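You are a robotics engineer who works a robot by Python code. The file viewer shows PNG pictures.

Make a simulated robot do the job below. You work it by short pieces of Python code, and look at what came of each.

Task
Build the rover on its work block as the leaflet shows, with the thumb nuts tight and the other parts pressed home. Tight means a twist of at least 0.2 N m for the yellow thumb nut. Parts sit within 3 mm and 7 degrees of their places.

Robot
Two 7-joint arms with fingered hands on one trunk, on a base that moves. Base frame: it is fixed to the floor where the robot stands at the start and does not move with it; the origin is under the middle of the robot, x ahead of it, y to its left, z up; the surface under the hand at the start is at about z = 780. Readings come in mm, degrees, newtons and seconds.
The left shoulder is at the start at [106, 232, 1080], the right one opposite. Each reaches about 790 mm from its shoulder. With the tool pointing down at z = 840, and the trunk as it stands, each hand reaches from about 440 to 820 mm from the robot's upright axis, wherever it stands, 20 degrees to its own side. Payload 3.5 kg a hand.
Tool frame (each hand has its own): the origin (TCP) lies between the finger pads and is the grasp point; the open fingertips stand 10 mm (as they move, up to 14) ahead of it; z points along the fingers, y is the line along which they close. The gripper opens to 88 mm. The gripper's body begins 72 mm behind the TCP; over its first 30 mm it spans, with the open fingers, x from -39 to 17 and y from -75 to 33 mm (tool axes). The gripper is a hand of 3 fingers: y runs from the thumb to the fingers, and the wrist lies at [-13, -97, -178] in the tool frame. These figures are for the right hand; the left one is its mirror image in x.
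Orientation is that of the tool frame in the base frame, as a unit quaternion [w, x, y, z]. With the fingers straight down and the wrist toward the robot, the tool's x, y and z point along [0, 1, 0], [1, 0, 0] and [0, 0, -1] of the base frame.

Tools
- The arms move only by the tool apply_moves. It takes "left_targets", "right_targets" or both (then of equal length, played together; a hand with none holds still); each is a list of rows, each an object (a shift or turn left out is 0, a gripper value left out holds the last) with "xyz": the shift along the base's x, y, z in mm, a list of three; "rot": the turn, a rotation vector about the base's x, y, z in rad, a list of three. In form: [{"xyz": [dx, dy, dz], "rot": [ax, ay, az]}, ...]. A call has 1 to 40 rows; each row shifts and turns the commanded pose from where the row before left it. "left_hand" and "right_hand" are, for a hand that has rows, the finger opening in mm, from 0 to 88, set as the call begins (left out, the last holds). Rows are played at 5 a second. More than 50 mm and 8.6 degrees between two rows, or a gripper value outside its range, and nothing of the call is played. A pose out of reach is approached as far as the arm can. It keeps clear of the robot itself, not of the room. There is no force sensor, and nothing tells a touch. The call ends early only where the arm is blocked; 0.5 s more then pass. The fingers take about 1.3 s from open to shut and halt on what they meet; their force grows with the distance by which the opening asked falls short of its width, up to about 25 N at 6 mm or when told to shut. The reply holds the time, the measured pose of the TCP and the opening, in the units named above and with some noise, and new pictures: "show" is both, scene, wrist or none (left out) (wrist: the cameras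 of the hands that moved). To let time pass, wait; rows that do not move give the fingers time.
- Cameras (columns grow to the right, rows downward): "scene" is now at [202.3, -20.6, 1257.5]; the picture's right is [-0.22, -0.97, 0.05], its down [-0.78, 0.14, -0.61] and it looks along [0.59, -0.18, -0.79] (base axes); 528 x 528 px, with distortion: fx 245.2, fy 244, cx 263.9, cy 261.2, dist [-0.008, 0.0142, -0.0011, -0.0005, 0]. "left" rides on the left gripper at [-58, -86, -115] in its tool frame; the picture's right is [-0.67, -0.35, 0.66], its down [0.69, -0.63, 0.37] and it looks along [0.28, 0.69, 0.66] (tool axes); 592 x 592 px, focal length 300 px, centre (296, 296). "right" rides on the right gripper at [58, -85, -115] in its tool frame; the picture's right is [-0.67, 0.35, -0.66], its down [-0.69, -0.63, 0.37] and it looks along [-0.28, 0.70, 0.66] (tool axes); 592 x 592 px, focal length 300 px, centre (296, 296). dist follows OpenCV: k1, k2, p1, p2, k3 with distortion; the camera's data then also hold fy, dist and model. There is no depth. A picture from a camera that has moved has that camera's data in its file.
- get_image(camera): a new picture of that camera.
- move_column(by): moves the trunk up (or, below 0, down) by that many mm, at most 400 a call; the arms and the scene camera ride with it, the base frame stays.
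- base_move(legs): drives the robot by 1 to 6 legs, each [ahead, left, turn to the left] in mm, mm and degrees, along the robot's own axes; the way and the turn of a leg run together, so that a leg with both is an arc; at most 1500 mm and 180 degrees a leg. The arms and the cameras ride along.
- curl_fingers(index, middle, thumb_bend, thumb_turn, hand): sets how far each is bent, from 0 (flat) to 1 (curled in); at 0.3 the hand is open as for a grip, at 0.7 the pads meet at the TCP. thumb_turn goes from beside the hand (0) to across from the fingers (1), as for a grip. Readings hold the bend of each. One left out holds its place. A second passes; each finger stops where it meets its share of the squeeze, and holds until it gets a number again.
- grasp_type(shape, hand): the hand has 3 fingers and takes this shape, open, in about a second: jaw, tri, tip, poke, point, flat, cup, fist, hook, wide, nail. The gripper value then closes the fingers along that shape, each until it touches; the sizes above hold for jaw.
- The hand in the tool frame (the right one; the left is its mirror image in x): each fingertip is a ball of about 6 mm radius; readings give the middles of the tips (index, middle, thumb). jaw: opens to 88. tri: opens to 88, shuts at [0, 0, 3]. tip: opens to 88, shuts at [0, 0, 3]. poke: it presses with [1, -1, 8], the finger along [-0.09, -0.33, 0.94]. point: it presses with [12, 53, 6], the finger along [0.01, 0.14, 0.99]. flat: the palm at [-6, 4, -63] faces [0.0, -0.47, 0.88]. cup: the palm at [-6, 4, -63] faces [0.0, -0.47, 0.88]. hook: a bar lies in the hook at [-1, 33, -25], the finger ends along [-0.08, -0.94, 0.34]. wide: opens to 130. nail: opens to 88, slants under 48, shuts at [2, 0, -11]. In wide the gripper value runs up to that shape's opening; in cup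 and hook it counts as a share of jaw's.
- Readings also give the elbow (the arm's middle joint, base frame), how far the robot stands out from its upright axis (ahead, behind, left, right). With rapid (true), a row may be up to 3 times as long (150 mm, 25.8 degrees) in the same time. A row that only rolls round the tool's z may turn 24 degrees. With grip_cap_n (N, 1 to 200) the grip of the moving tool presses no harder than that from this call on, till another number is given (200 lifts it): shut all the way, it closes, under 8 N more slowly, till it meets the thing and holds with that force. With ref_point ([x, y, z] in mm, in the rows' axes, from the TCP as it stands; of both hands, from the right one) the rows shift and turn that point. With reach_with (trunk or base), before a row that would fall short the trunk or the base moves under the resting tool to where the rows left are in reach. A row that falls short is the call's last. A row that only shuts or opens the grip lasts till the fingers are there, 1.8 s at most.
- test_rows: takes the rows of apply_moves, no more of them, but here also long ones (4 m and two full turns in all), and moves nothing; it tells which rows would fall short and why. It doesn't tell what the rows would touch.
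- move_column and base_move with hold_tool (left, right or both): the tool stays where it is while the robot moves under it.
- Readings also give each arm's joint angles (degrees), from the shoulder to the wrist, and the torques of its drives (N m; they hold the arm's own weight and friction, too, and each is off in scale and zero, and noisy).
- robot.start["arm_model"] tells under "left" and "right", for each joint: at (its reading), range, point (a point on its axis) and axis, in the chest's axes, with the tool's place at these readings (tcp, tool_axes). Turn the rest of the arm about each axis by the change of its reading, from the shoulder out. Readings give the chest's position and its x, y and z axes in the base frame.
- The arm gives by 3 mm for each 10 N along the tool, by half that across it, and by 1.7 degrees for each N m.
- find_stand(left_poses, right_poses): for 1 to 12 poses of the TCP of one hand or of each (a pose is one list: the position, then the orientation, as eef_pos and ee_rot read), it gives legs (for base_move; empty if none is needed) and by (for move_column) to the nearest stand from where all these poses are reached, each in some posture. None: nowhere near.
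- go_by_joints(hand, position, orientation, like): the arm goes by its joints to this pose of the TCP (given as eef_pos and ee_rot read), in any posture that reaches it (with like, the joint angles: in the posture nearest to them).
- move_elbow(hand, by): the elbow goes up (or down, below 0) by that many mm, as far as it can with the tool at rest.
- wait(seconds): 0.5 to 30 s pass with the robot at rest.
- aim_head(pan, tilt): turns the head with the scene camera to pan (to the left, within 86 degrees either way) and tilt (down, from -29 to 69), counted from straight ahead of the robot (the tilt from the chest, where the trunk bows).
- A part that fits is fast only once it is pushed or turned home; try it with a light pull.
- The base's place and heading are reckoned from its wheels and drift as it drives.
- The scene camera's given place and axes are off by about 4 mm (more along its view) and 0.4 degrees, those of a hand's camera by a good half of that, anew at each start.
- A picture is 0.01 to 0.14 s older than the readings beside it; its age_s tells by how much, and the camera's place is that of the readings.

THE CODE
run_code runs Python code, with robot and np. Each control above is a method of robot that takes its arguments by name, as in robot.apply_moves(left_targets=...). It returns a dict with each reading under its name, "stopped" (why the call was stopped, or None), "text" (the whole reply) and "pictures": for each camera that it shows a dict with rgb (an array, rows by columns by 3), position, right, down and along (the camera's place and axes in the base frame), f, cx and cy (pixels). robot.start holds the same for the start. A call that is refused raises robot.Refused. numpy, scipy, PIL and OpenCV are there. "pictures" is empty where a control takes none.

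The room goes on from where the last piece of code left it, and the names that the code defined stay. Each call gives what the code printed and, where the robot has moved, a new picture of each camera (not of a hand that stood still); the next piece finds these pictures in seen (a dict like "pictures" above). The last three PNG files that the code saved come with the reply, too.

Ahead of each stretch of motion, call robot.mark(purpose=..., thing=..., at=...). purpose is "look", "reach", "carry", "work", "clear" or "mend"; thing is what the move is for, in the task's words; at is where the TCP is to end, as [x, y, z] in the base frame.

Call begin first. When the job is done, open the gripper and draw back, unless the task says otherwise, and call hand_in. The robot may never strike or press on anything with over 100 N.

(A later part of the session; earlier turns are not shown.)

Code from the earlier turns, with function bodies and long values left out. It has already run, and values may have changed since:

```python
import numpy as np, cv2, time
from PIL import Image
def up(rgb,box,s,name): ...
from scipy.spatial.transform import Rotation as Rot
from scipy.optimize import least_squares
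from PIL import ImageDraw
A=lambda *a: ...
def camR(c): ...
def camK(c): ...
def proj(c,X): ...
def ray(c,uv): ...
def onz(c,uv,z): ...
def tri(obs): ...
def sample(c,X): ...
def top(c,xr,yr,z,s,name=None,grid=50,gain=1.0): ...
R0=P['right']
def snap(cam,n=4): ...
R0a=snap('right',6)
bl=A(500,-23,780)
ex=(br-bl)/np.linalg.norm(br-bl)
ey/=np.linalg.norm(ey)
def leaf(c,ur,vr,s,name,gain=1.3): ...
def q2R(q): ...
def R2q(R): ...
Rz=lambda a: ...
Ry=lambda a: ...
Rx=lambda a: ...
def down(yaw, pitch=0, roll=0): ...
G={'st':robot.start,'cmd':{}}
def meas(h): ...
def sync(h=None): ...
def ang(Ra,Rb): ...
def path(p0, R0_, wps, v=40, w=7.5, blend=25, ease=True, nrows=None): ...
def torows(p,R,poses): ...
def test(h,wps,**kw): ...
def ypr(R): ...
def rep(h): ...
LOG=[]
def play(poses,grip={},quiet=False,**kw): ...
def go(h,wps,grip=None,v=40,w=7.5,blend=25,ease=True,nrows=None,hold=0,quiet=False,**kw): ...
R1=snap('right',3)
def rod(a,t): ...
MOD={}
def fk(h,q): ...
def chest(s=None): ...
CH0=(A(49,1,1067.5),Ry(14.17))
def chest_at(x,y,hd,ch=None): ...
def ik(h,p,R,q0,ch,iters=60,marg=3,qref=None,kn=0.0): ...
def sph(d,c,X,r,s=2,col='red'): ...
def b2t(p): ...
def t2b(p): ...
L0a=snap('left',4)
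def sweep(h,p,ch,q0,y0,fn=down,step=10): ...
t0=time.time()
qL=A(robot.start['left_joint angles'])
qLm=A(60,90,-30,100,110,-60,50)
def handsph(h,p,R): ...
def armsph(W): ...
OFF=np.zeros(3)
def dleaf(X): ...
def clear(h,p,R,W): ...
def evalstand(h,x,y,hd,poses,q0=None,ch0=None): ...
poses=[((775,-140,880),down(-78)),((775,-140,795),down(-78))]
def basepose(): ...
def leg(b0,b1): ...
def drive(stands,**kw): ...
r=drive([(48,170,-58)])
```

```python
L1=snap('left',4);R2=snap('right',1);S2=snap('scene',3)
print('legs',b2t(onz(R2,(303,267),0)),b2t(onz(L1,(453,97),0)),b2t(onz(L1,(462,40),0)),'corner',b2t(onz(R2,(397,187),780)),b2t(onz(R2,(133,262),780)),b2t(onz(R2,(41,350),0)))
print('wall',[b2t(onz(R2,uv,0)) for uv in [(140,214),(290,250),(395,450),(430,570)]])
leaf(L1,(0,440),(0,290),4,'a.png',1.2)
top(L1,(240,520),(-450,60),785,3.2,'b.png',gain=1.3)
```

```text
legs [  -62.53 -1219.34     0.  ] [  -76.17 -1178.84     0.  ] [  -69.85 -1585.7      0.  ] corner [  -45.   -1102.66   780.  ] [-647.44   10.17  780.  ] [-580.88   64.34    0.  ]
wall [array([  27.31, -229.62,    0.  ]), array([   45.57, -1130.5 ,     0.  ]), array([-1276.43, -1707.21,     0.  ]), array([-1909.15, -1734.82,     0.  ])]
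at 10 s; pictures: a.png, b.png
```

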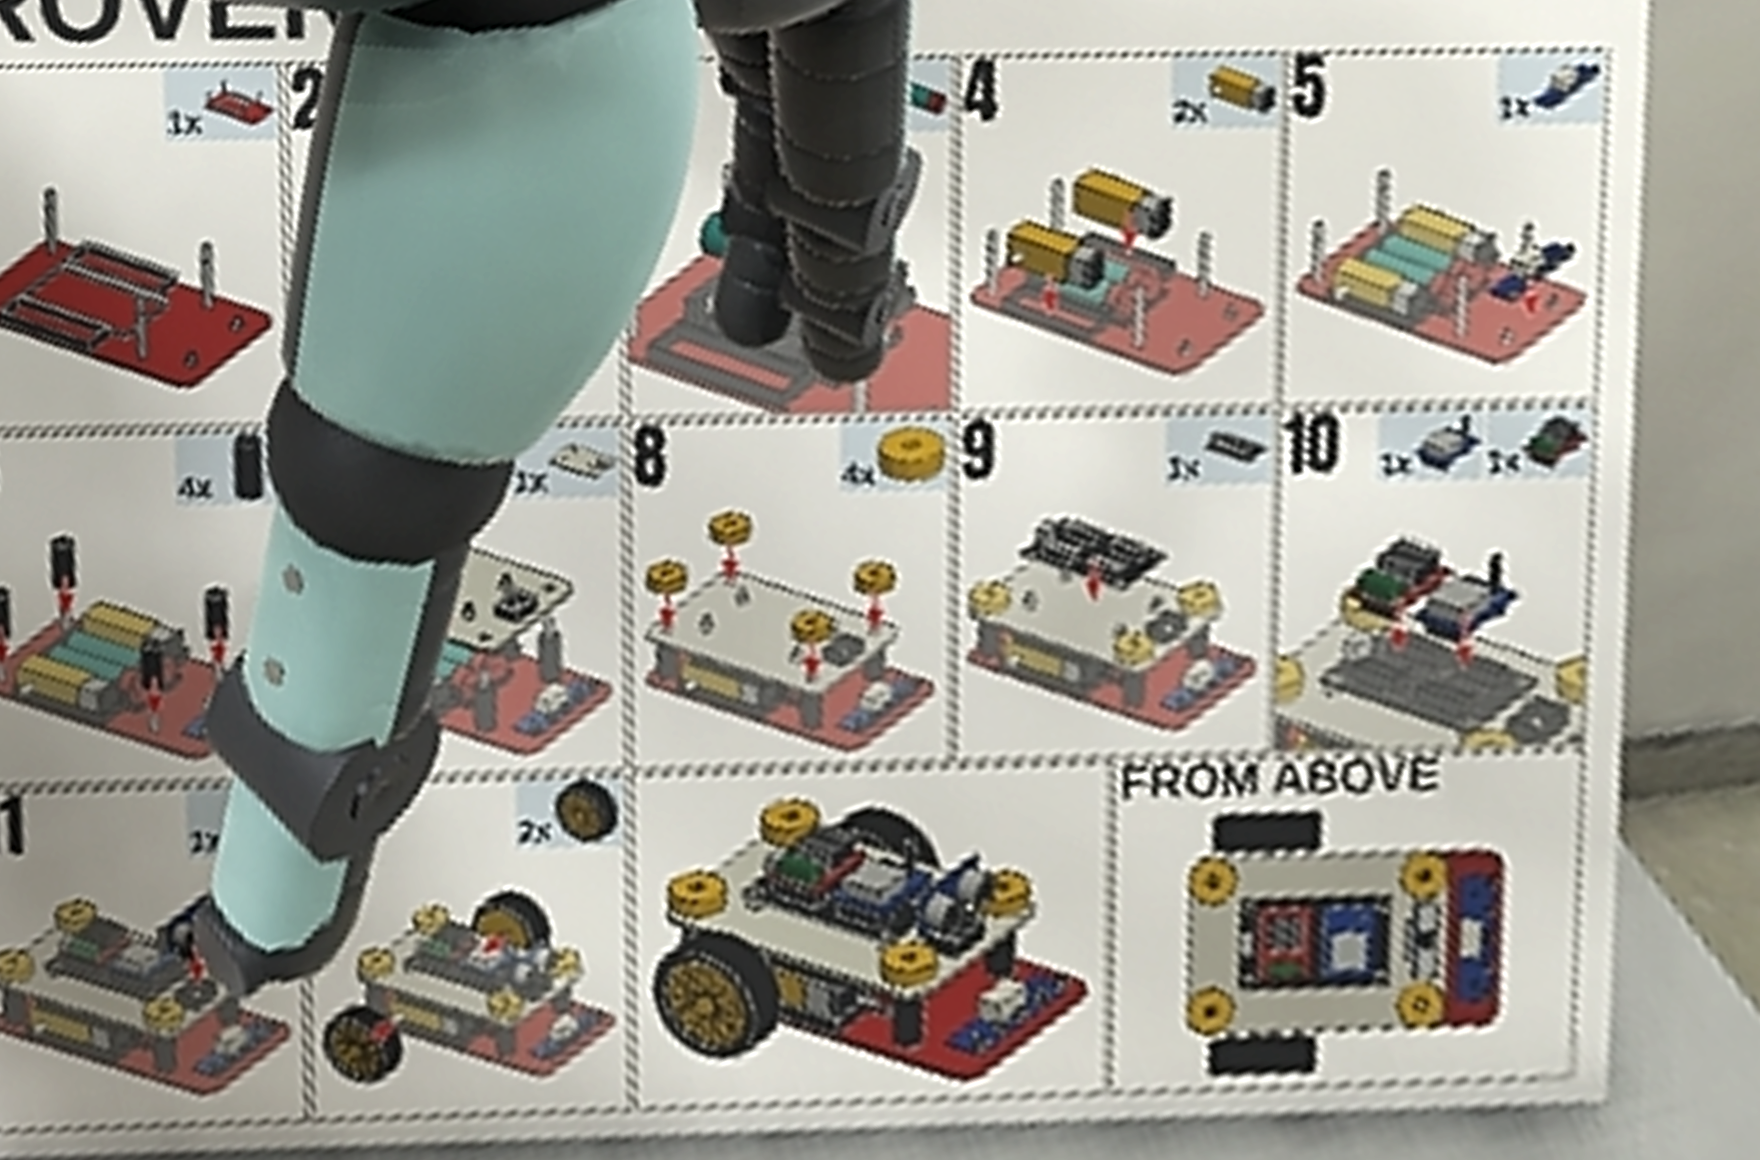

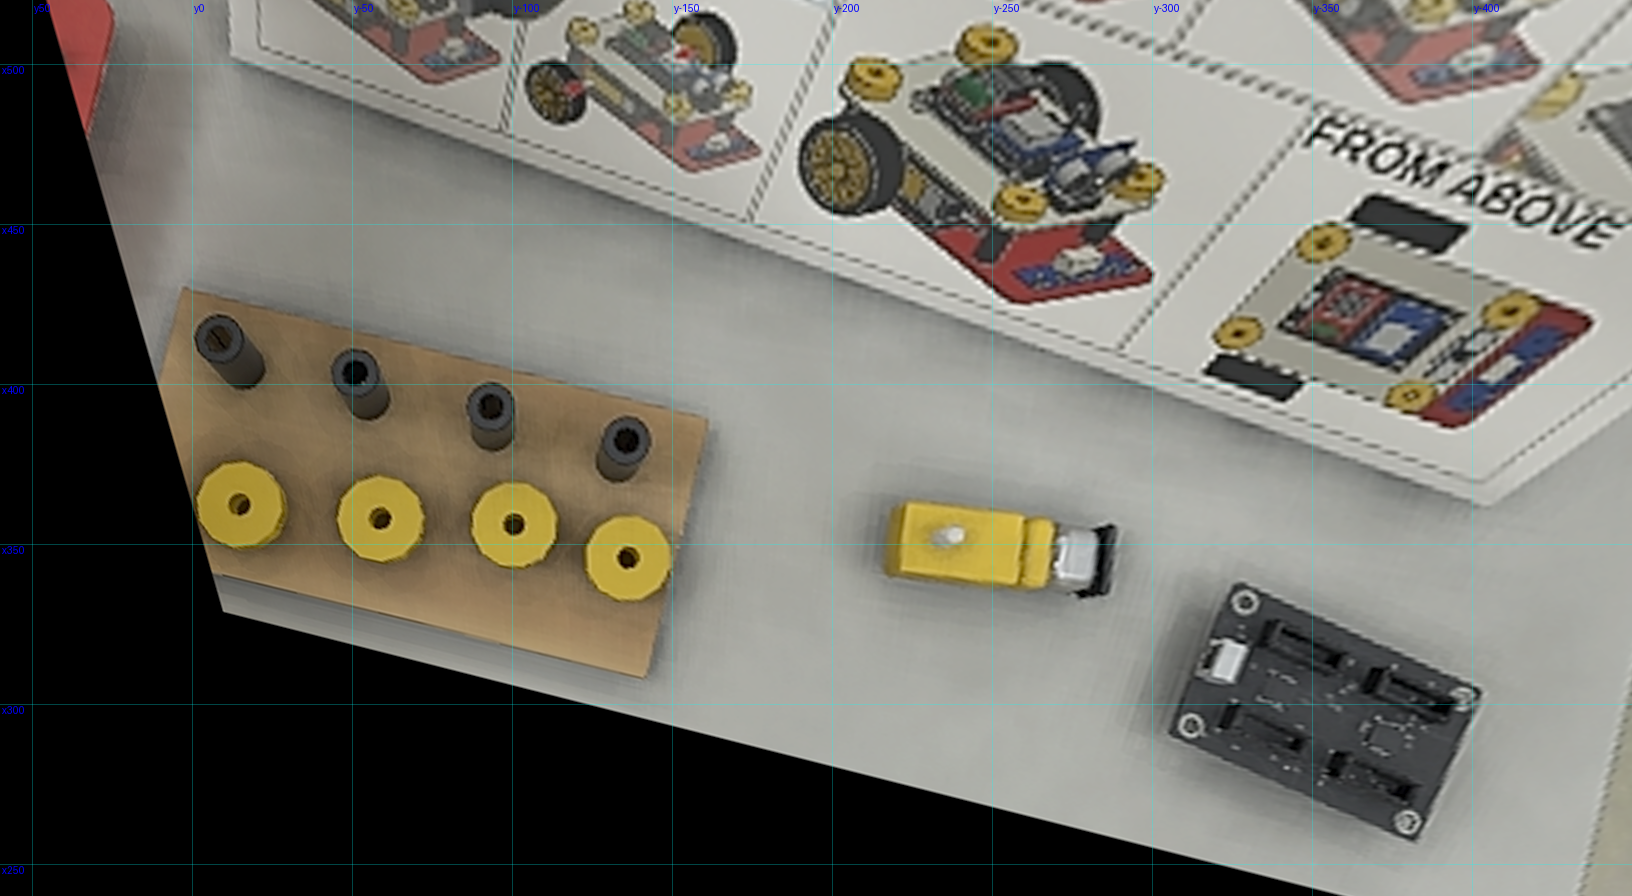

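```python
OFF=A(4,11,0)
def sim(h,wps,q0=None,start=None,ch=None,verbose=False,kn=0.03,**kw):
    p0,R0_=start or G['cmd'][h]; q=A(G['st'][h+'_joint angles']) if q0 is None else A(q0); ch=ch or chest()
    ps=path(p0,R0_,wps,**kw);mn=np.full(3,1e9);allok=True;mm=1e9
    for p,R in ps:
        q,ok,W=ik(h,p,R,q,ch,iters=25,kn=kn);c=clear(h,p,R,W);mn=np.minimum(mn,c);allok&=bool(ok)
        mm=min(mm,np.min(np.minimum(q-MOD[h]['rg'][:,0],MOD[h]['rg'][:,1]-q)))
        if verbose: print(p.round(),ypr(R).round(),ok,q.round(),c.round(),W[3].round())
    print('sim',h,'rows',len(ps),'ok',allok,'clear leaf/wall/table',mn.round(),'jointmargin',round(mm),'q',q.round(),'elbow',W[3].round());return q
wp=[((560,-20,1075),down(-60)),((750,20,1040),down(-70)),((785,-60,890),down(-78))]
sim('left',wp,verbose=True);print(test('left',wp))
```

```text
[ 413. -132. 1057.] [-57.  -0.   0.] True [ 113.   72.  -62.  129.  121. -113.  120.] [164. 361. 285.] [ 580.  147. 1187.]
[ 438. -113. 1060.] [-58.  -0.   0.] True [ 111.   79.  -60.  131.  121. -110.  113.] [152. 363. 283.] [ 588.  184. 1183.]
[ 470.  -89. 1064.] [-58.  -0.   0.] True [ 107.   88.  -56.  131.  121. -106.  103.] [137. 373. 281.] [ 590.  229. 1177.]
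[ 501.  -65. 1068.] [-59.  -0.   0.] True [ 102.   96.  -53.  131.  122. -100.   92.] [123. 390. 279.] [ 585.  274. 1174.]
[ 532.  -41. 1072.] [-59.  -0.   0.] True [ 98. 105. -51. 129. 123. -94.  80.] [108. 369. 278.] [ 572.  315. 1174.]
[ 565.  -21. 1073.] [-60.  -0.   0.] True [ 94. 112. -51. 126. 124. -87.  67.] [ 90. 343. 278.] [ 556.  346. 1178.]
[ 602.  -11. 1067.] [-62.  -0.   0.] True [ 91. 115. -53. 121. 124. -80.  53.] [ 66. 309. 278.] [ 547.  359. 1179.]
[ 641.   -3. 1060.] [-64.  -0.   0.] True [ 89. 116. -57. 114. 125. -76.  41.] [ 52. 275. 277.] [ 545.  363. 1179.]
[ 679.    5. 1053.] [-66.  -0.   0.] True [ 87. 116. -59. 107. 128. -73.  29.] [ 56. 240. 276.] [ 547.  361. 1177.]
[ 717.   13. 1046.] [-68.  -0.   0.] True [ 86. 114. -62.  98. 132. -72.  17.] [ 75. 206. 275.] [ 553.  354. 1173.]
[ 748.   15. 1033.] [-70.  -0.   0.] True [ 85. 111. -63.  90. 135. -71.   8.] [ 93. 176. 266.] [ 562.  342. 1167.]
[ 759.   -1. 1001.] [-72.  -0.   0.] True [ 82. 107. -65.  88. 134. -66.   3.] [ 90. 162. 234.] [ 572.  327. 1158.]
[767. -19. 967.] [-74.  -0.   0.] True [ 78. 103. -65.  85. 132. -62.  -1.] [ 88. 150. 200.] [ 583.  310. 1144.]
[775. -37. 933.] [-76.  -0.   0.] True [ 75.  98. -65.  81. 131. -59.  -6.] [ 92. 137. 166.] [ 593.  291. 1127.]
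[781. -52. 905.] [-77.  -0.   0.] True [ 72.  93. -64.  77. 131. -57.  -9.] [ 81. 127. 138.] [ 600.  274. 1109.]
[785. -60. 890.] [-78.  -0.   0.] True [ 70.  90. -62.  74. 130. -57. -11.] [ 77. 122. 123.] [ 603.  264. 1097.]
sim left rows 16 ok True clear leaf/wall/table [ 52. 122. 123.] jointmargin 13 q [ 70.  90. -62.  74. 130. -57. -11.] elbow [ 603.  264. 1097.]
every row is in reach
left fingertips at the last pose, as now bent (base frame): [[791.0, -106.0, 890.0], [805.0, -104.0, 889.0], [775.0, -8.0, 891.0]]
at 10 s; pictures: scene
```

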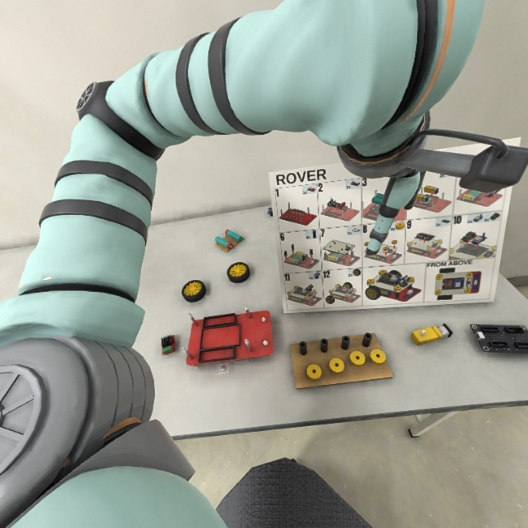

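```python
wp=[((560,-10,1075),down(-60)),((750,25,1030),down(-70)),((790,-55,885),down(-78))]
go('left',wp,grip=64)
L2=snap('left',4)
print(G['st']['left_elbow'],G['st']['left_fingertips'])
top(L2,(700,920),(-220,-40),782,6,'a.png',grid=10,gain=1.5)
```

```text
t=14.1 left p=[789.3 -53.4 885.6] ypr=[-77.94   0.01   0.11] err=[-0.7  1.6  0.6] rerr=[ 0.01 -0.11  0.06] w=65.8 q=[75.9, 91.9, -71.0, 74.3, 133.9, -54.2, -14.8] stop=None
[603.3, 265.5, 1109.0] [[-5.9, 38.0, 4.4], [9.1, 38.1, 2.0], [-0.4, -39.3, 2.6]]
at 14 s; pictures: scene, left, a.png
```

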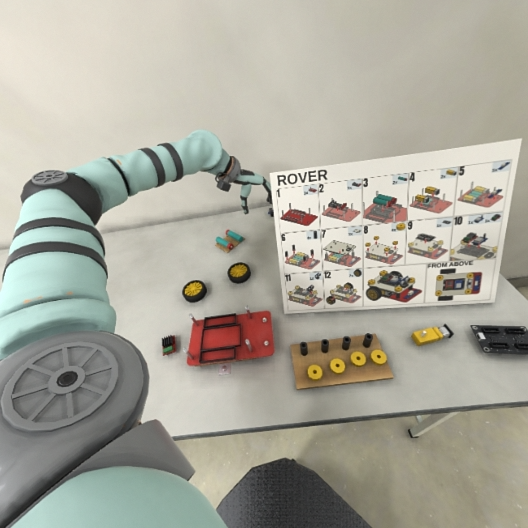

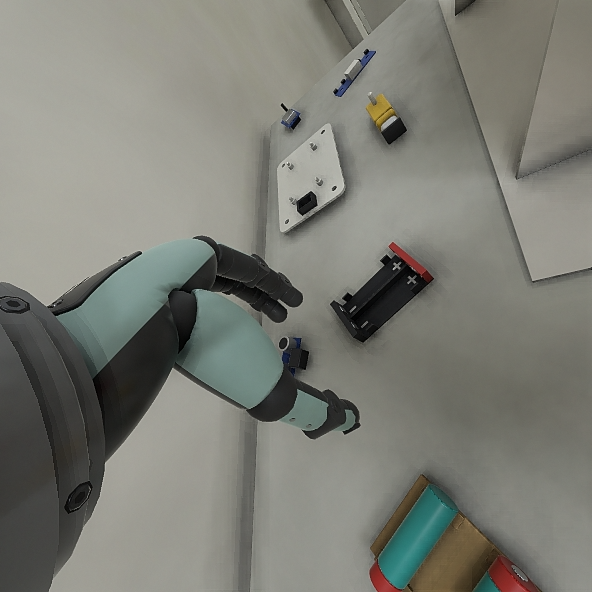

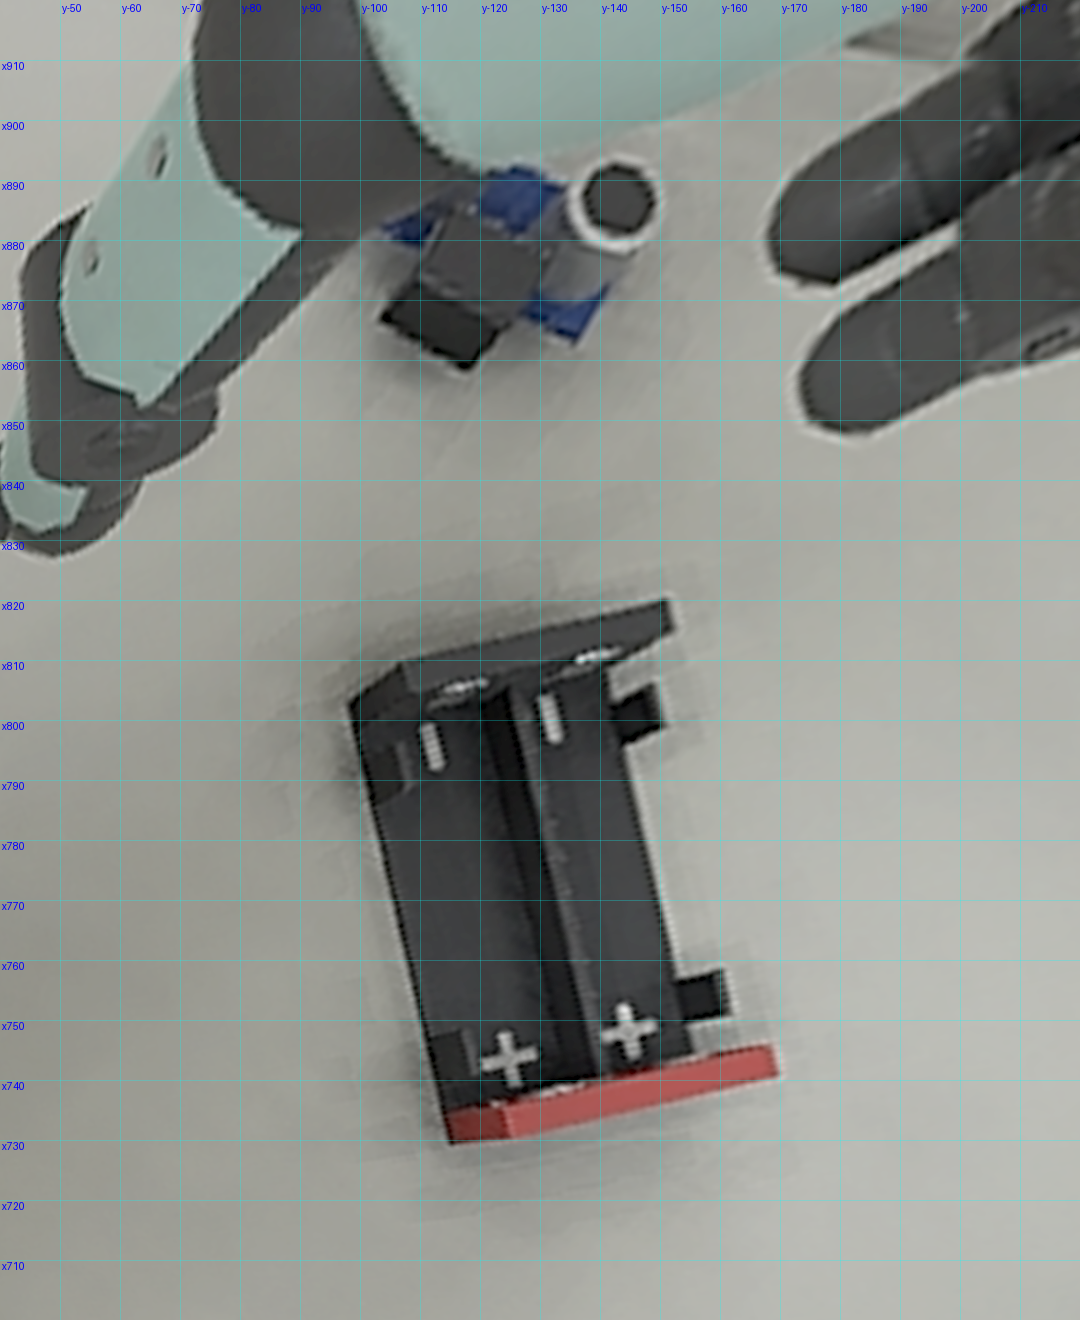

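```python
def snap(cam,n=4):
    cs=[]
    for i in range(n):
        r=robot.get_image(camera=cam); cs.append(r['pictures'][cam])
    c=dict(cs[-1])
    c['rgb']=np.clip(np.mean([k['rgb'].astype(float) for k in cs],0)+.5,0,255).astype(np.uint8)
    for k in ('position','right','down','along'): c[k]=np.mean([q[k] for q in cs],0)
    c['cam']=cam;c['st']=G['st']
    return c
L0a.update(cam='left',st=robot.start);R0a.update(cam='right',st=robot.start);L2.update(cam='left',st=G['st'])
def tool(c):
    s=c['st'];h=c['cam'];return A(s[h+'_eef_pos']),q2R(s[h+'_ee_rot'])
def tips(c):
    p,R=tool(c);return A(c['st'][c['cam']+'_fingertips'])@R.T+p
class Z:
    def __init__(s,c,box,k,gain=1.4,ticks=10):
        s.c=c;s.box=box;s.k=k;x0,y0,x1,y1=box
        a=np.array(Image.fromarray(c['rgb']).crop(box).resize((int((x1-x0)*k),int((y1-y0)*k)),Image.BICUBIC))
        s.im=Image.fromarray((255*(a/255.)**(1/gain)).astype(np.uint8));s.d=ImageDraw.Draw(s.im,'RGBA')
        if ticks:
            for x in range((x0//ticks+1)*ticks,x1,ticks): s.d.line([((x-x0)*k,0),((x-x0)*k,8)],fill='blue');s.d.text(((x-x0)*k+2,8),str(x),fill='blue')
            for y in range((y0//ticks+1)*ticks,y1,ticks): s.d.line([(0,(y-y0)*k),(8,(y-y0)*k)],fill='blue');s.d.text((10,(y-y0)*k-5),str(y),fill='blue')
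    def P(s,X): return (proj(s.c,X)-A(s.box[:2]))*s.k
    def line(s,X,col=(0,255,0,200)): s.d.line([tuple(x) for x in s.P(np.array(X,float))],fill=col)
    def dot(s,X,col=(255,0,255,255),r=3):
        u,v=s.P(A(X));s.d.line([(u-r,v),(u+r,v)],fill=col);s.d.line([(u,v-r),(u,v+r)],fill=col)
    def ball(s,X,r,col=(0,255,0,200)):
        v=X-s.c['position'];D=np.linalg.norm(v);v=v/D;a=np.cross(v,[0,0.01,1]);a/=np.linalg.norm(a);b=np.cross(v,a)
        t=np.linspace(0,2*np.pi,40);rr=r*np.sqrt(1-(r/D)**2)
        s.line(X-v*r*r/D+rr*(np.cos(t)[:,None]*a+np.sin(t)[:,None]*b),col)
    def save(s,n): s.im.save(n)
def cat(ims,name):
    W=sum(i.width for i in ims);H=max(i.height for i in ims);o=Image.new('RGB',(W,H));x=0
    for i in ims:o.paste(i,(x,0));x+=i.width
    o.save(name)
p,R=tool(L2);print(R.T@(L2['position']-p),R.T@camR(L2))
z=Z(L2,(320,232,445,352),10,2.0);z.save('a.png')
ims=[]
for c in (L2,L0a,R0a):
    T=tips(c);col=[]
    for X in ((T[0]+T[1])/2,T[2]):
        u,v=proj(c,X).astype(int);z=Z(c,(u-30,v-30,u+30,v+30),7,1.8)
        for t in T: z.ball(t,6);z.dot(t)
        col.append(np.array(z.im))
    ims.append(Image.fromarray(np.vstack(col)))
cat(ims,'b.png')
```

```text
[ -56.9   -84.37 -114.83] [[-0.67  0.68  0.28]
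 [-0.35 -0.63  0.69]
 [ 0.65  0.37  0.66]]
at 14 s; pictures: a.png, b.png
```

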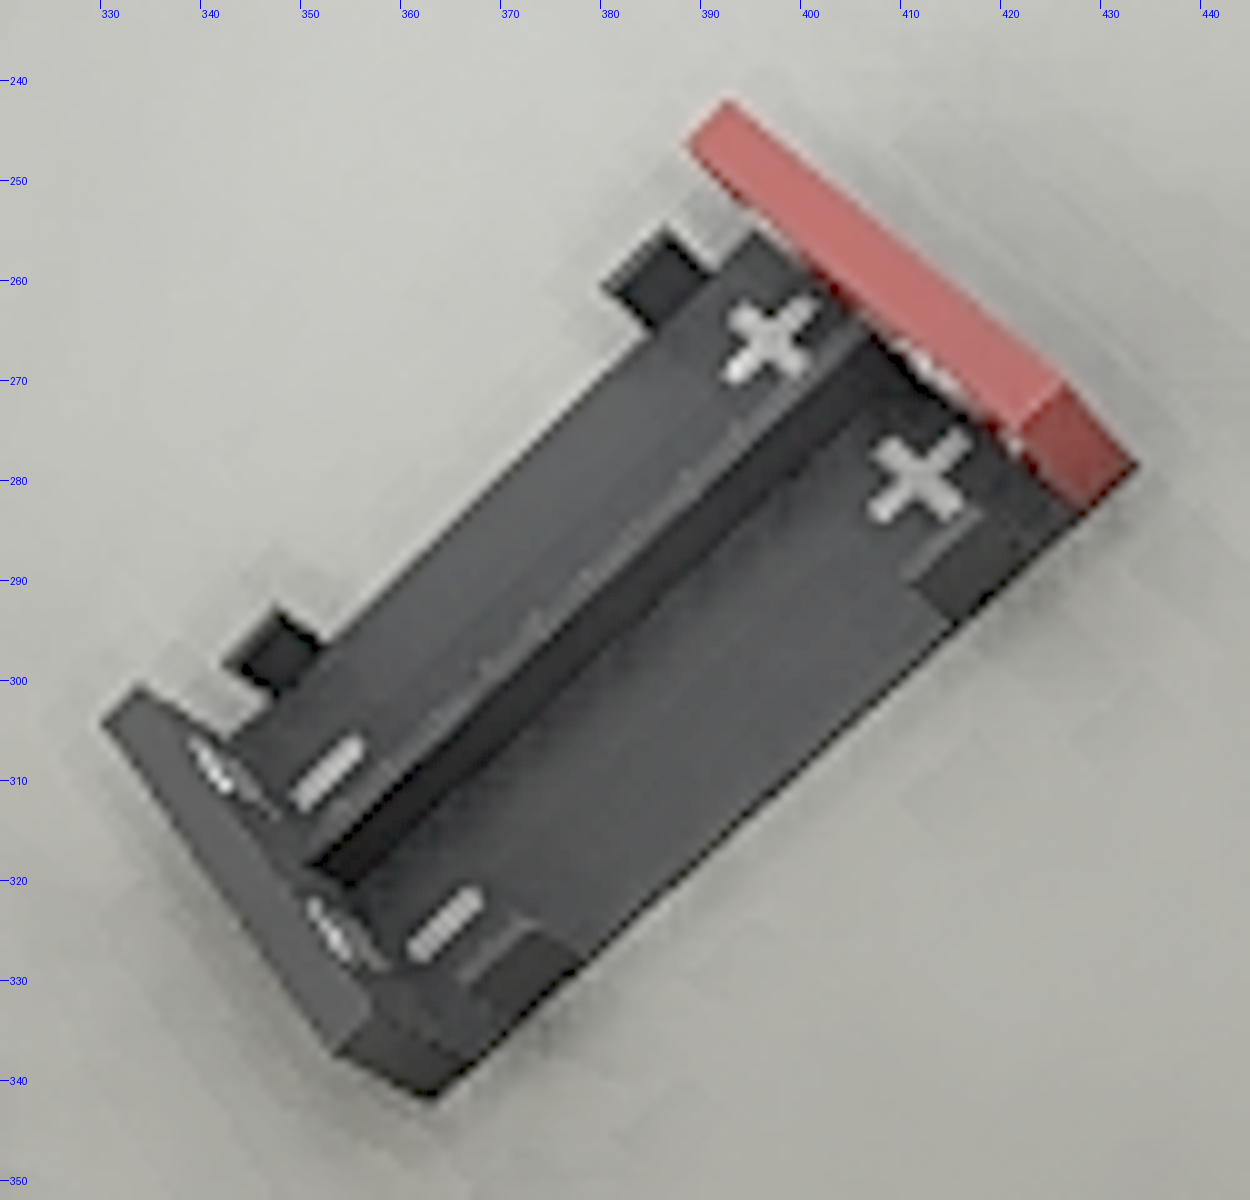

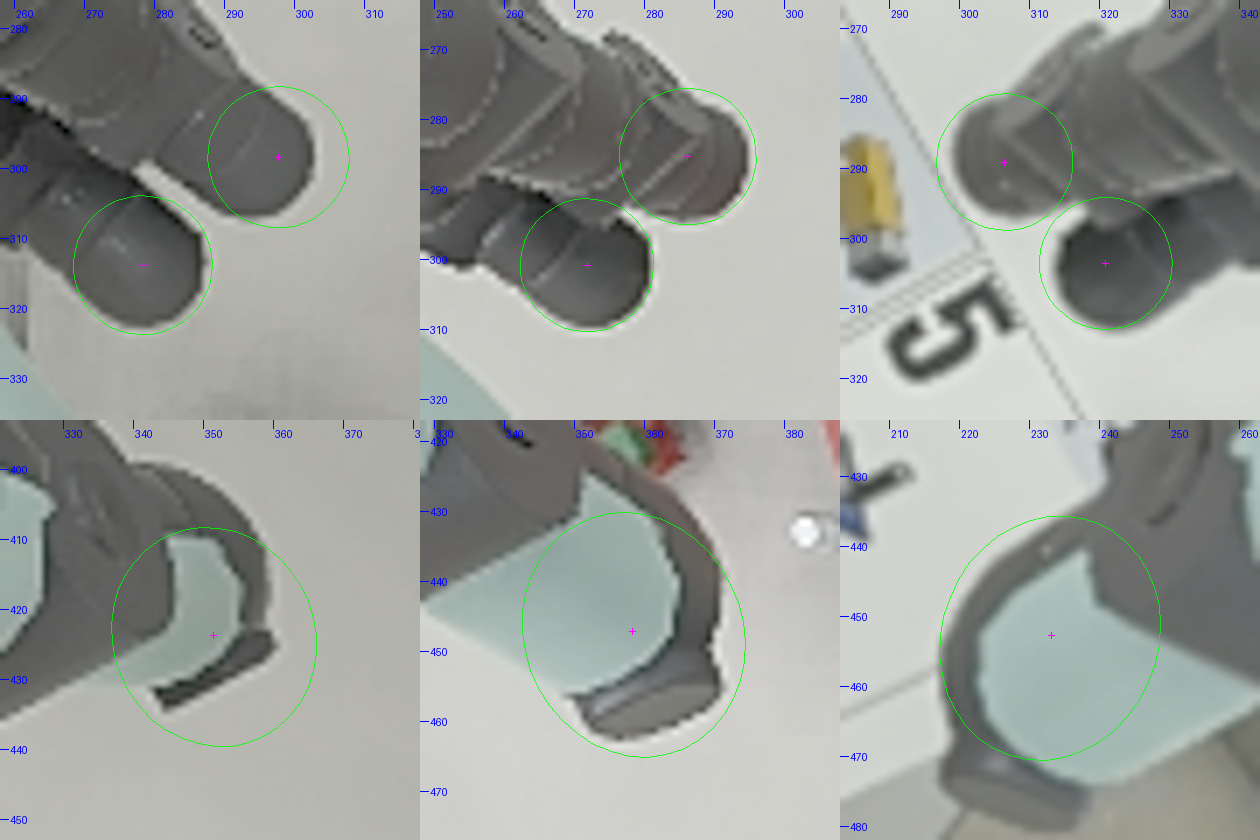

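```python
def T2(x,y,z,a): 
    R=Rz(a);o=A(x,y,z);return lambda P: A(P)@R.T+o
def hold_pts(L,W,H,t,fz,dh):
    # local x toward the black end, y to the left
    return dict(A=(-L/2,-W/2,H),B=(-L/2+t,-W/2,H),C=(-L/2+t,W/2,H),D=(-L/2,W/2,H),D0=(-L/2,W/2,0),C0=(-L/2+t,W/2,0),
      E=(L/2,-W/2,H),F=(L/2-t,-W/2,H),G=(L/2,W/2,H),H=(L/2-t,W/2,H),G0=(L/2,W/2,0),dt=(L/2-t,1,dh),db=(L/2-t,1,fz),f1=(L/2-t,-W/2,fz),f2=(-L/2+t,-W/2,fz),dt2=(-L/2+t,1,dh))
obsH=dict(A=(392.8,242.0),B=(388.5,246.3),C=(422,275),D=(426.3,270),D0=(433.8,278.2),C0=(428.3,283.3),E=(330,304),F=(334,300.3),G=(353,337.3),H=(357.2,332.7),G0=(362.8,342.2),dt=(350.8,318.3),db=(355,321),f1=(343,306),f2=(395.5,255),dt2=(406.3,265.5))
def res(v):
    T=T2(v[0],v[1],780,v[2]);Pn=hold_pts(*v[3:]);return np.concatenate([proj(L2,T(Pn[k]))-A(u) for k,u in obsH.items()])
s=least_squares(res,[772,-128,13,75,42,16,5,2,10]);print(s.x,s.fun.round(1));HV=s.x
```

```text
[ 771.48 -128.69   13.03   76.47   42.63   15.58    5.46    0.78    8.63] [ 0.1 -0.1 -0.4  0.4 -1.4  0.2  0.  -0.  -0.1  0.2 -0.1  0.1  0.1  0.1  0.3 -0.4  0.   0.   0.6  0.2 -0.1  0.1 -0.5  0.5 -0.   0.6  0.2 -0.5  0.1
 -0.4  1.4 -1. ]
at 14 s; pictures: none, as the robot has not moved
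```

```python
wp=[((773,-122,835),down(-77)),((771.5,-128.7,815),down(-77))]
sim('left',wp)
robot.mark(purpose="reach",thing="battery holder",at=[771.5,-128.7,791])
go('left',wp,grip=20,v=25,hold=1)
L3=snap('left',4);print(G['st']['left_fingertips'])
def boxl(z,T,x0,x1,y0,y1,z0,z1,col=(0,255,0,160)):
    for zz in (z0,z1): z.line(T([(x0,y0,zz),(x1,y0,zz),(x1,y1,zz),(x0,y1,zz),(x0,y0,zz)]),col)
    for x in (x0,x1):
        for y in (y0,y1): z.line(T([(x,y,z0),(x,y,z1)]),col)
def zoomat(c,X,r,k,gain=1.6,ticks=10):
    u,v=proj(c,A(X)).astype(int);return Z(c,(u-r,v-r,u+r,v+r),k,gain,ticks)
z=zoomat(L3,(771.5,-128.7,790),90,7,2)
T=T2(HV[0],HV[1],780,HV[2])
boxl(z,T,-38.2,-32.8,-21.3,21.3,0,15.6);boxl(z,T,32.8,38.2,-21.3,21.3,0,15.6)
for t in tips(L3): z.ball(t,6)
z.save('a.png');print(z.box)
```

```text
sim left rows 5 ok True clear leaf/wall/table [ 41. 117.  48.] jointmargin 33 q [ 70.  75. -63.  66. 118. -50.  -7.] elbow [ 609.  206. 1047.]
t=15.9 left p=[ 769.9 -126.6  818.3] ypr=[-76.9    0.01   0.11] err=[-1.6  2.1  3.3] rerr=[ 0.01 -0.11  0.1 ] w=18.0 q=[75.5, 78.3, -73.5, 68.6, 122.1, -45.8, -8.7] stop=None
[[-5.3, 15.2, 3.4], [9.5, 16.1, 3.2], [-0.3, -17.2, 3.0]]
(np.int64(245), np.int64(270), np.int64(425), np.int64(450))
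at 16 s; pictures: scene, left, a.png
```

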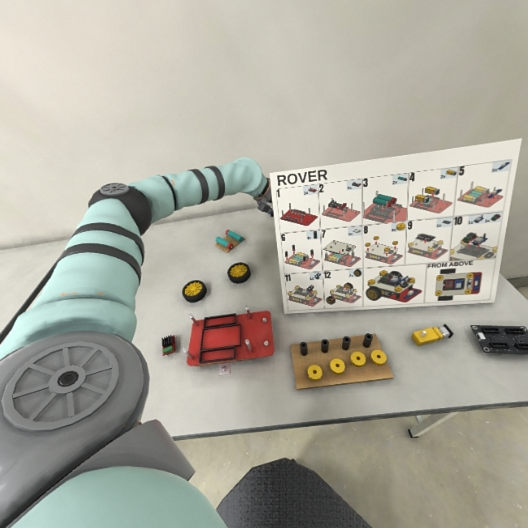

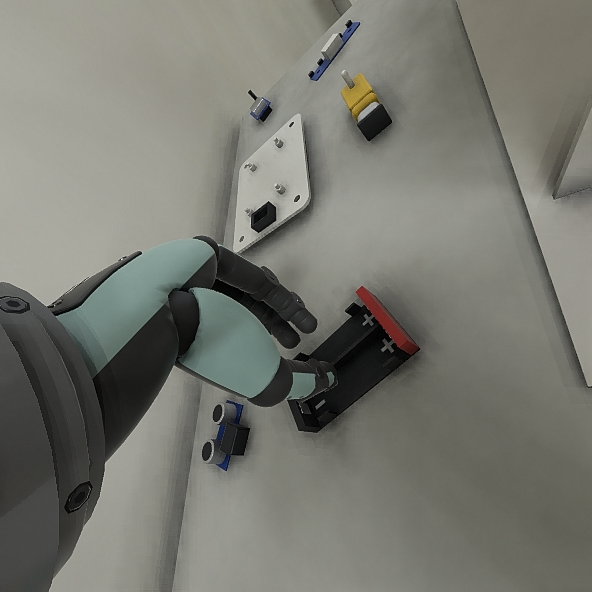

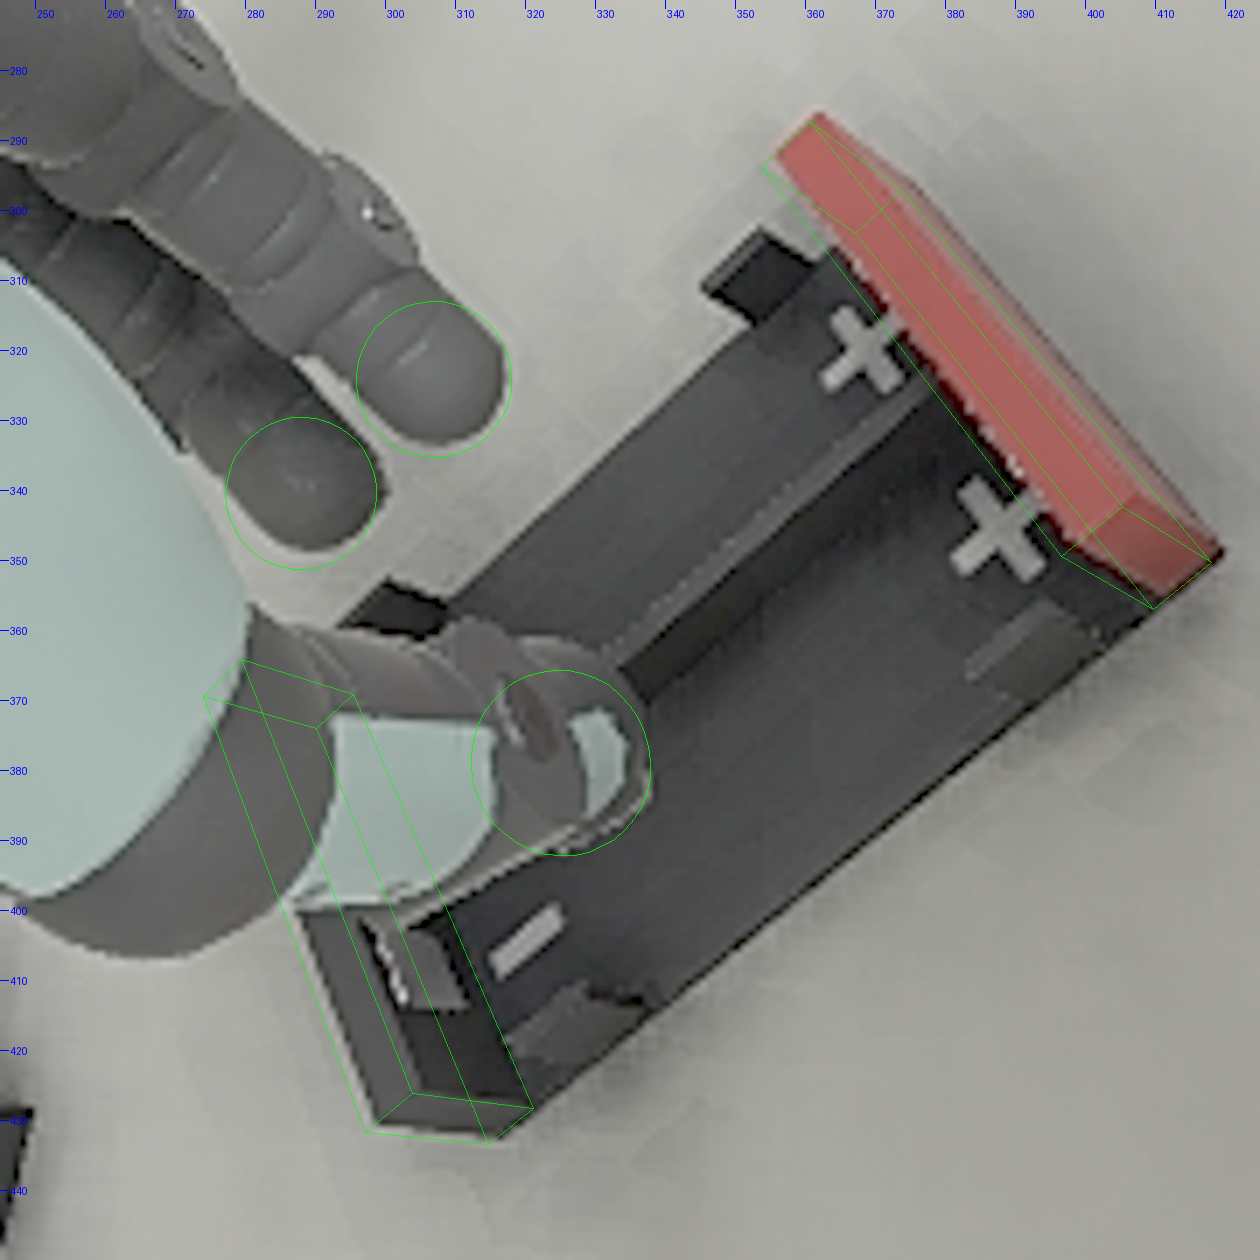

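```python
for c in (L0a,L2,L3):
    p,R=tool(c);print(R.T@(c['position']-p),(R.T@camR(c)).round(4).tolist())
o3=dict(A=(245+820/7,270+111/7),B=(245+775/7,270+154/7),D=(245+1138/7,270+494/7),D0=(245+1224/7,270+551/7),C0=(245+1160/7,270+602/7),G=(245+374/7,270+1121/7),G0=(245+497/7,270+1141/7),H=(245+418/7,270+1089/7))
def res(v):
    T=T2(v[0],v[1],v[9],v[2]);Pn=hold_pts(*v[3:9]);return np.concatenate([proj(L2,T(Pn[k]))-A(u) for k,u in obsH.items()]+[proj(L3,T(Pn[k]))-A(u) for k,u in o3.items()])
s=least_squares(res,list(HV)+[780],loss='soft_l1',f_scale=0.4);print(s.x,s.fun.round(1));HV2=s.x
print(tri([(L2,(411.8,279.5)),(L3,(245+998/7,270+528/7))]),tri([(L2,(397,266)),(L3,(245+861/7,270+350/7))]),tri([(L2,(364.6,324.4)),(L3,(245+528/7,270+940/7))]))
```

```text
[ -56.86  -84.86 -113.  ] [[-0.6683, 0.6872, 0.2848], [-0.3512, -0.629, 0.6936], [0.6558, 0.3635, 0.6616]]
[ -56.9   -84.37 -114.83] [[-0.6715, 0.6843, 0.2843], [-0.3486, -0.6303, 0.6937], [0.6539, 0.3666, 0.6618]]
[ -57.89  -85.57 -113.23] [[-0.6703, 0.6853, 0.2848], [-0.3491, -0.6298, 0.6939], [0.6549, 0.3657, 0.6613]]
[ 772.09 -130.6    12.97   77.94   43.42   15.88    5.57    0.9     8.28  776.96] [ 0.4 -0.4 -0.1  0.1 -0.9  0.1  0.6 -0.1  0.4  0.1  0.4  0.   0.   0.1  0.2 -0.4  0.   0.2  0.6  0.4 -0.1  0.4 -0.2  0.8 -0.1  0.6  0.1 -0.5  0.4
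 -0.7  2.  -0.9 -0.3  0.2 -0.8  0.6 -0.8  0.1 -0.5  0.1  0.3 -0.4 -0.1  0.2 -0.2 -0.8  0.4 -0.8]
(array([ 743.85, -127.6 ,  778.  ]), [0.2, 0.3]) (array([ 748.65, -147.7 ,  778.  ]), [0.0, 0.0]) (array([ 796.79, -114.26,  777.97]), [0.2, 0.3])
at 16 s; pictures: none, as the robot has not moved
```

```python
def wait(s=0.5):
    r=robot.wait(seconds=s);G['st']=r;LOG.append(r);return r
wait();rep('left')
for i in range(3):
    c=robot.get_image(camera='left')['pictures']['left'];p,R=meas('left');print(c['position'],R.T@(c['position']-p),c['right'],c['age_s'])
print(L3['position'])
print(G['st']['left_eef_pos'],G['st']['left_ee_rot'],G['st']['chest position'])
```

```text
t=16.4 left p=[ 770.  -126.6  818.4] ypr=[-76.9    0.01   0.11] err=[-1.5  2.1  3.4] rerr=[ 0.01 -0.11  0.1 ] w=18.3 q=[75.5, 78.3, -73.5, 68.6, 122.0, -45.8, -8.7] stop=None
[694.  -56.4 931.4] [ -57.89  -85.57 -113.13] [-0.73  0.19 -0.66] 0.049
[694.  -56.4 931.4] [ -57.89  -85.57 -113.13] [-0.73  0.19 -0.66] 0.049
[694.  -56.4 931.4] [ -57.89  -85.57 -113.13] [-0.73  0.19 -0.66] 0.049
[693.9 -56.4 931.4]
[770.0, -126.6, 818.4] [0.0, 0.993, 0.114, 0.001] [77.9, 135.2, 1066.6]
at 16 s; pictures: scene
```

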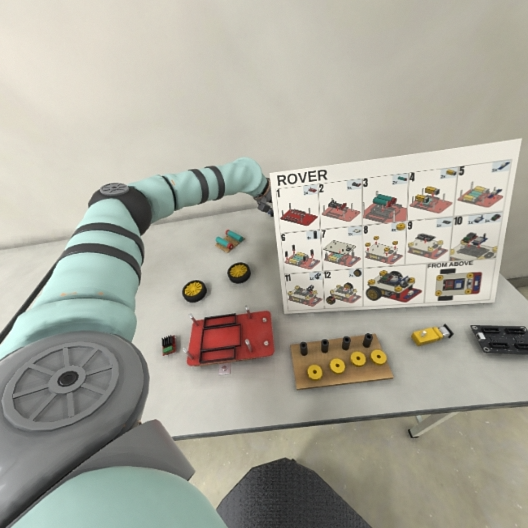

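```python
def blob(c,uv,r=4,dark=True):
    g=c['rgb'].astype(float).mean(2);u,v=uv
    for it in range(4):
        x0=int(round(u-0.5))-r;y0=int(round(v-0.5))-r;w=g[y0:y0+2*r+1,x0:x0+2*r+1]
        w=-w if dark else w
        w=np.clip(w-(np.median(w)+0.3*(w.max()-np.median(w))),0,None)
        yy,xx=np.mgrid[y0:y0+2*r+1,x0:x0+2*r+1]+0.5;u=(w*xx).sum()/w.sum();v=(w*yy).sum()/w.sum()
    return A(u,v)
pairs=[((323,132),(291.5,124.5),True,3),((333,188.5),(297,198.5),True,4),((287,222),(241.5,238.5),True,3),((411.8,279.5),(387.6,345.4),False,6),((397,266),(368,320),False,5),((364.6,324.4),(320.4,404.3),False,5)]
def fromread(c,m=A(-57.9,-85.6,-113.2),Rm=None):
    p,R=tool(c);d=dict(c);d['position']=p+R@m;M=R@(tool(L3)[1].T@camR(L3));d['right'],d['down'],d['along']=M.T;return d
for a,b,dk,r in pairs:
    a=blob(L2,a,r,dk);b=blob(L3,b,r,dk)
    print(a,b,tri([(L2,a),(L3,b)]),tri([(fromread(L2),a),(fromread(L3),b)]))
for c,s in ((R0,robot.start),(R1,LOG[0]),(R2,LOG[2])):
    p,R=A(s['right_eef_pos']),q2R(s['right_ee_rot']);print(R.T@(c['position']-p),(R.T@camR(c)).round(4).tolist())
s=LOG[2];p,R=A(s['left_eef_pos']),q2R(s['left_ee_rot']);print(R.T@(L1['position']-p))
```

```text
[322.92 131.92] [291.54 124.48] (array([ 742.  , -401.98,  786.21]), [0.3, 0.3]) (array([ 739.41, -382.16,  794.32]), [0.5, 0.6])
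[334.29 188.44] [297.2  198.68] (array([ 763.97, -285.73,  785.87]), [0.2, 0.3]) (array([ 760.87, -274.43,  792.28]), [0.8, 1.1])
[287.13 221.73] [241.86 238.97] (array([ 836.73, -297.77,  787.05]), [0.2, 0.2]) (array([ 832.64, -290.14,  790.82]), [0.7, 0.9])
[411.65 280.17] [386.92 347.6 ] (array([ 743.91, -125.56,  780.38]), [0.2, 0.3]) (array([ 743.48, -125.18,  779.25]), [1.1, 1.6])
[396.42 266.42] [366.36 321.23] (array([ 748.94, -145.98,  780.44]), [0.1, 0.2]) (array([ 748.21, -144.89,  780.44]), [1.3, 1.9])
[364.76 324.23] [320.37 404.34] (array([ 796.38, -113.97,  778.62]), [0.2, 0.3]) (array([ 795.45, -113.04,  778.68]), [1.0, 1.4])
[  58.42  -84.2  -114.54] [[-0.6689, -0.6873, -0.2832], [0.3517, -0.6283, 0.6939], [-0.6548, 0.3646, 0.662]]
[  60.19  -86.51 -114.43] [[-0.6686, -0.6866, -0.2857], [0.348, -0.6284, 0.6957], [-0.6571, 0.3657, 0.6591]]
[  59.13  -85.88 -114.6 ] [[-0.6712, -0.6841, -0.2856], [0.3459, -0.6297, 0.6955], [-0.6556, 0.368, 0.6593]]
[ -57.11  -85.01 -116.07]
at 16 s; pictures: none, as the robot has not moved
```

```python
def orth(M): u,_,vt=np.linalg.svd(M);return u@vt
MR={'left':orth(A([[-0.6698,0.6858,0.2847],[-0.3490,-0.6292,0.6944],[0.6554,0.3657,0.6608]])),'right':orth(A([[-0.6698,-0.6858,-0.2847],[0.3490,-0.6292,0.6944],[-0.6554,0.3657,0.6608]]))}
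MP={'left':A(-58,-85.5,-114.7),'right':A(58,-85.5,-114.7)}
CAL={'left':A(0.1,-0.1,1.5,0,0,0),'right':np.zeros(6)}
def tool(c):
    if 'tcp' in c: return c['tcp']
    h=c['cam'];R=camR(c)@MR[h].T;return c['position']-R@MP[h],R
def cal(c,v=None):
    h=c['cam'];p,R=tool(c);v=CAL[h] if v is None else v;d=dict(c);d['tcp']=(p,R)
    d['position']=p+R@(MP[h]+v[:3]);M=R@Rot.from_rotvec(np.radians(v[3:6])).as_matrix()@MR[h];d['right'],d['down'],d['along']=M.T;return d
_snap=snap
def snap(cam,n=3):
    c=_snap(cam,n);return cal(c) if cam!='scene' else c
def now(h):
    c=dict(robot.get_image(camera=h)['pictures'][h]);c['cam']=h;return tool(c)
def rep(h):
    s=G['st'];p,R=now(h);pc,Rc=G['cmd'][h]
    print(f"t={s['t']} {h} p={p.round(1)} ypr={ypr(R).round(1)} err={(p-pc).round(1)} rerr={np.degrees(Rot.from_matrix(R@Rc.T).as_rotvec()).round(1)} w={s[h+'_gripper_width']} q={[round(x) for x in s[h+'_joint angles']]} stop={s['stopped']}")
def sync(h=None):
    for k in ([h] if h else ['left','right']): G['cmd'][k]=now(k)
def shift(h,d,R=None,**kw):
    p,R0_=G['cmd'][h];return go(h,[(p+A(d),R0_ if R is None else R)],**kw)
def to(h,p,R=None,**kw):
    # closed-loop: command shift that takes the present true pose to p,R
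    pn,Rn=now(h);pc,Rc=G['cmd'][h]
    return go(h,[(pc+A(p)-pn,Rc if R is None else R@Rn.T@Rc)],**kw)
L1.update(cam='left');R1.update(cam='right');R2.update(cam='right')
L0a,L1,L2,L3,R0a,R1=[cal(c) for c in (L0a,L1,L2,L3,R0a,R1)]
rep('left')
to('left',(772.1,-130.6,786.5),v=12)
print(G['st']['left_fingertips'],G['st']['left_joint torques'],LOG[-2]['left_joint torques'])
L4=snap('left');z=zoomat(L4,tool(L4)[0],80,7,2);z.save('a.png')
```

```text
t=16.4 left p=[ 770.1 -126.4  816.8] ypr=[-76.9  -0.    0.1] err=[-1.4  2.3  1.8] rerr=[ 0.  -0.1  0.1] w=18.3 q=[76, 78, -74, 69, 122, -46, -9] stop=None
t=17.7 left p=[ 772.5 -130.6  791.4] ypr=[-76.8   0.2   0.1] err=[-1.   2.2  6.7] rerr=[-0.1 -0.1  0.2] w=19.1 q=[73, 75, -72, 64, 122, -44, -12] stop=None
[[-4.7, 15.6, 3.3], [9.5, 16.1, 3.2], [-0.3, -17.2, 3.0]] [9.27, 5.99, 1.81, -0.72, -0.02, -0.12, 0.04] [12.62, 9.03, 4.63, -1.17, 0.11, 0.38, 0.11]
at 18 s; pictures: scene, left, a.png
```

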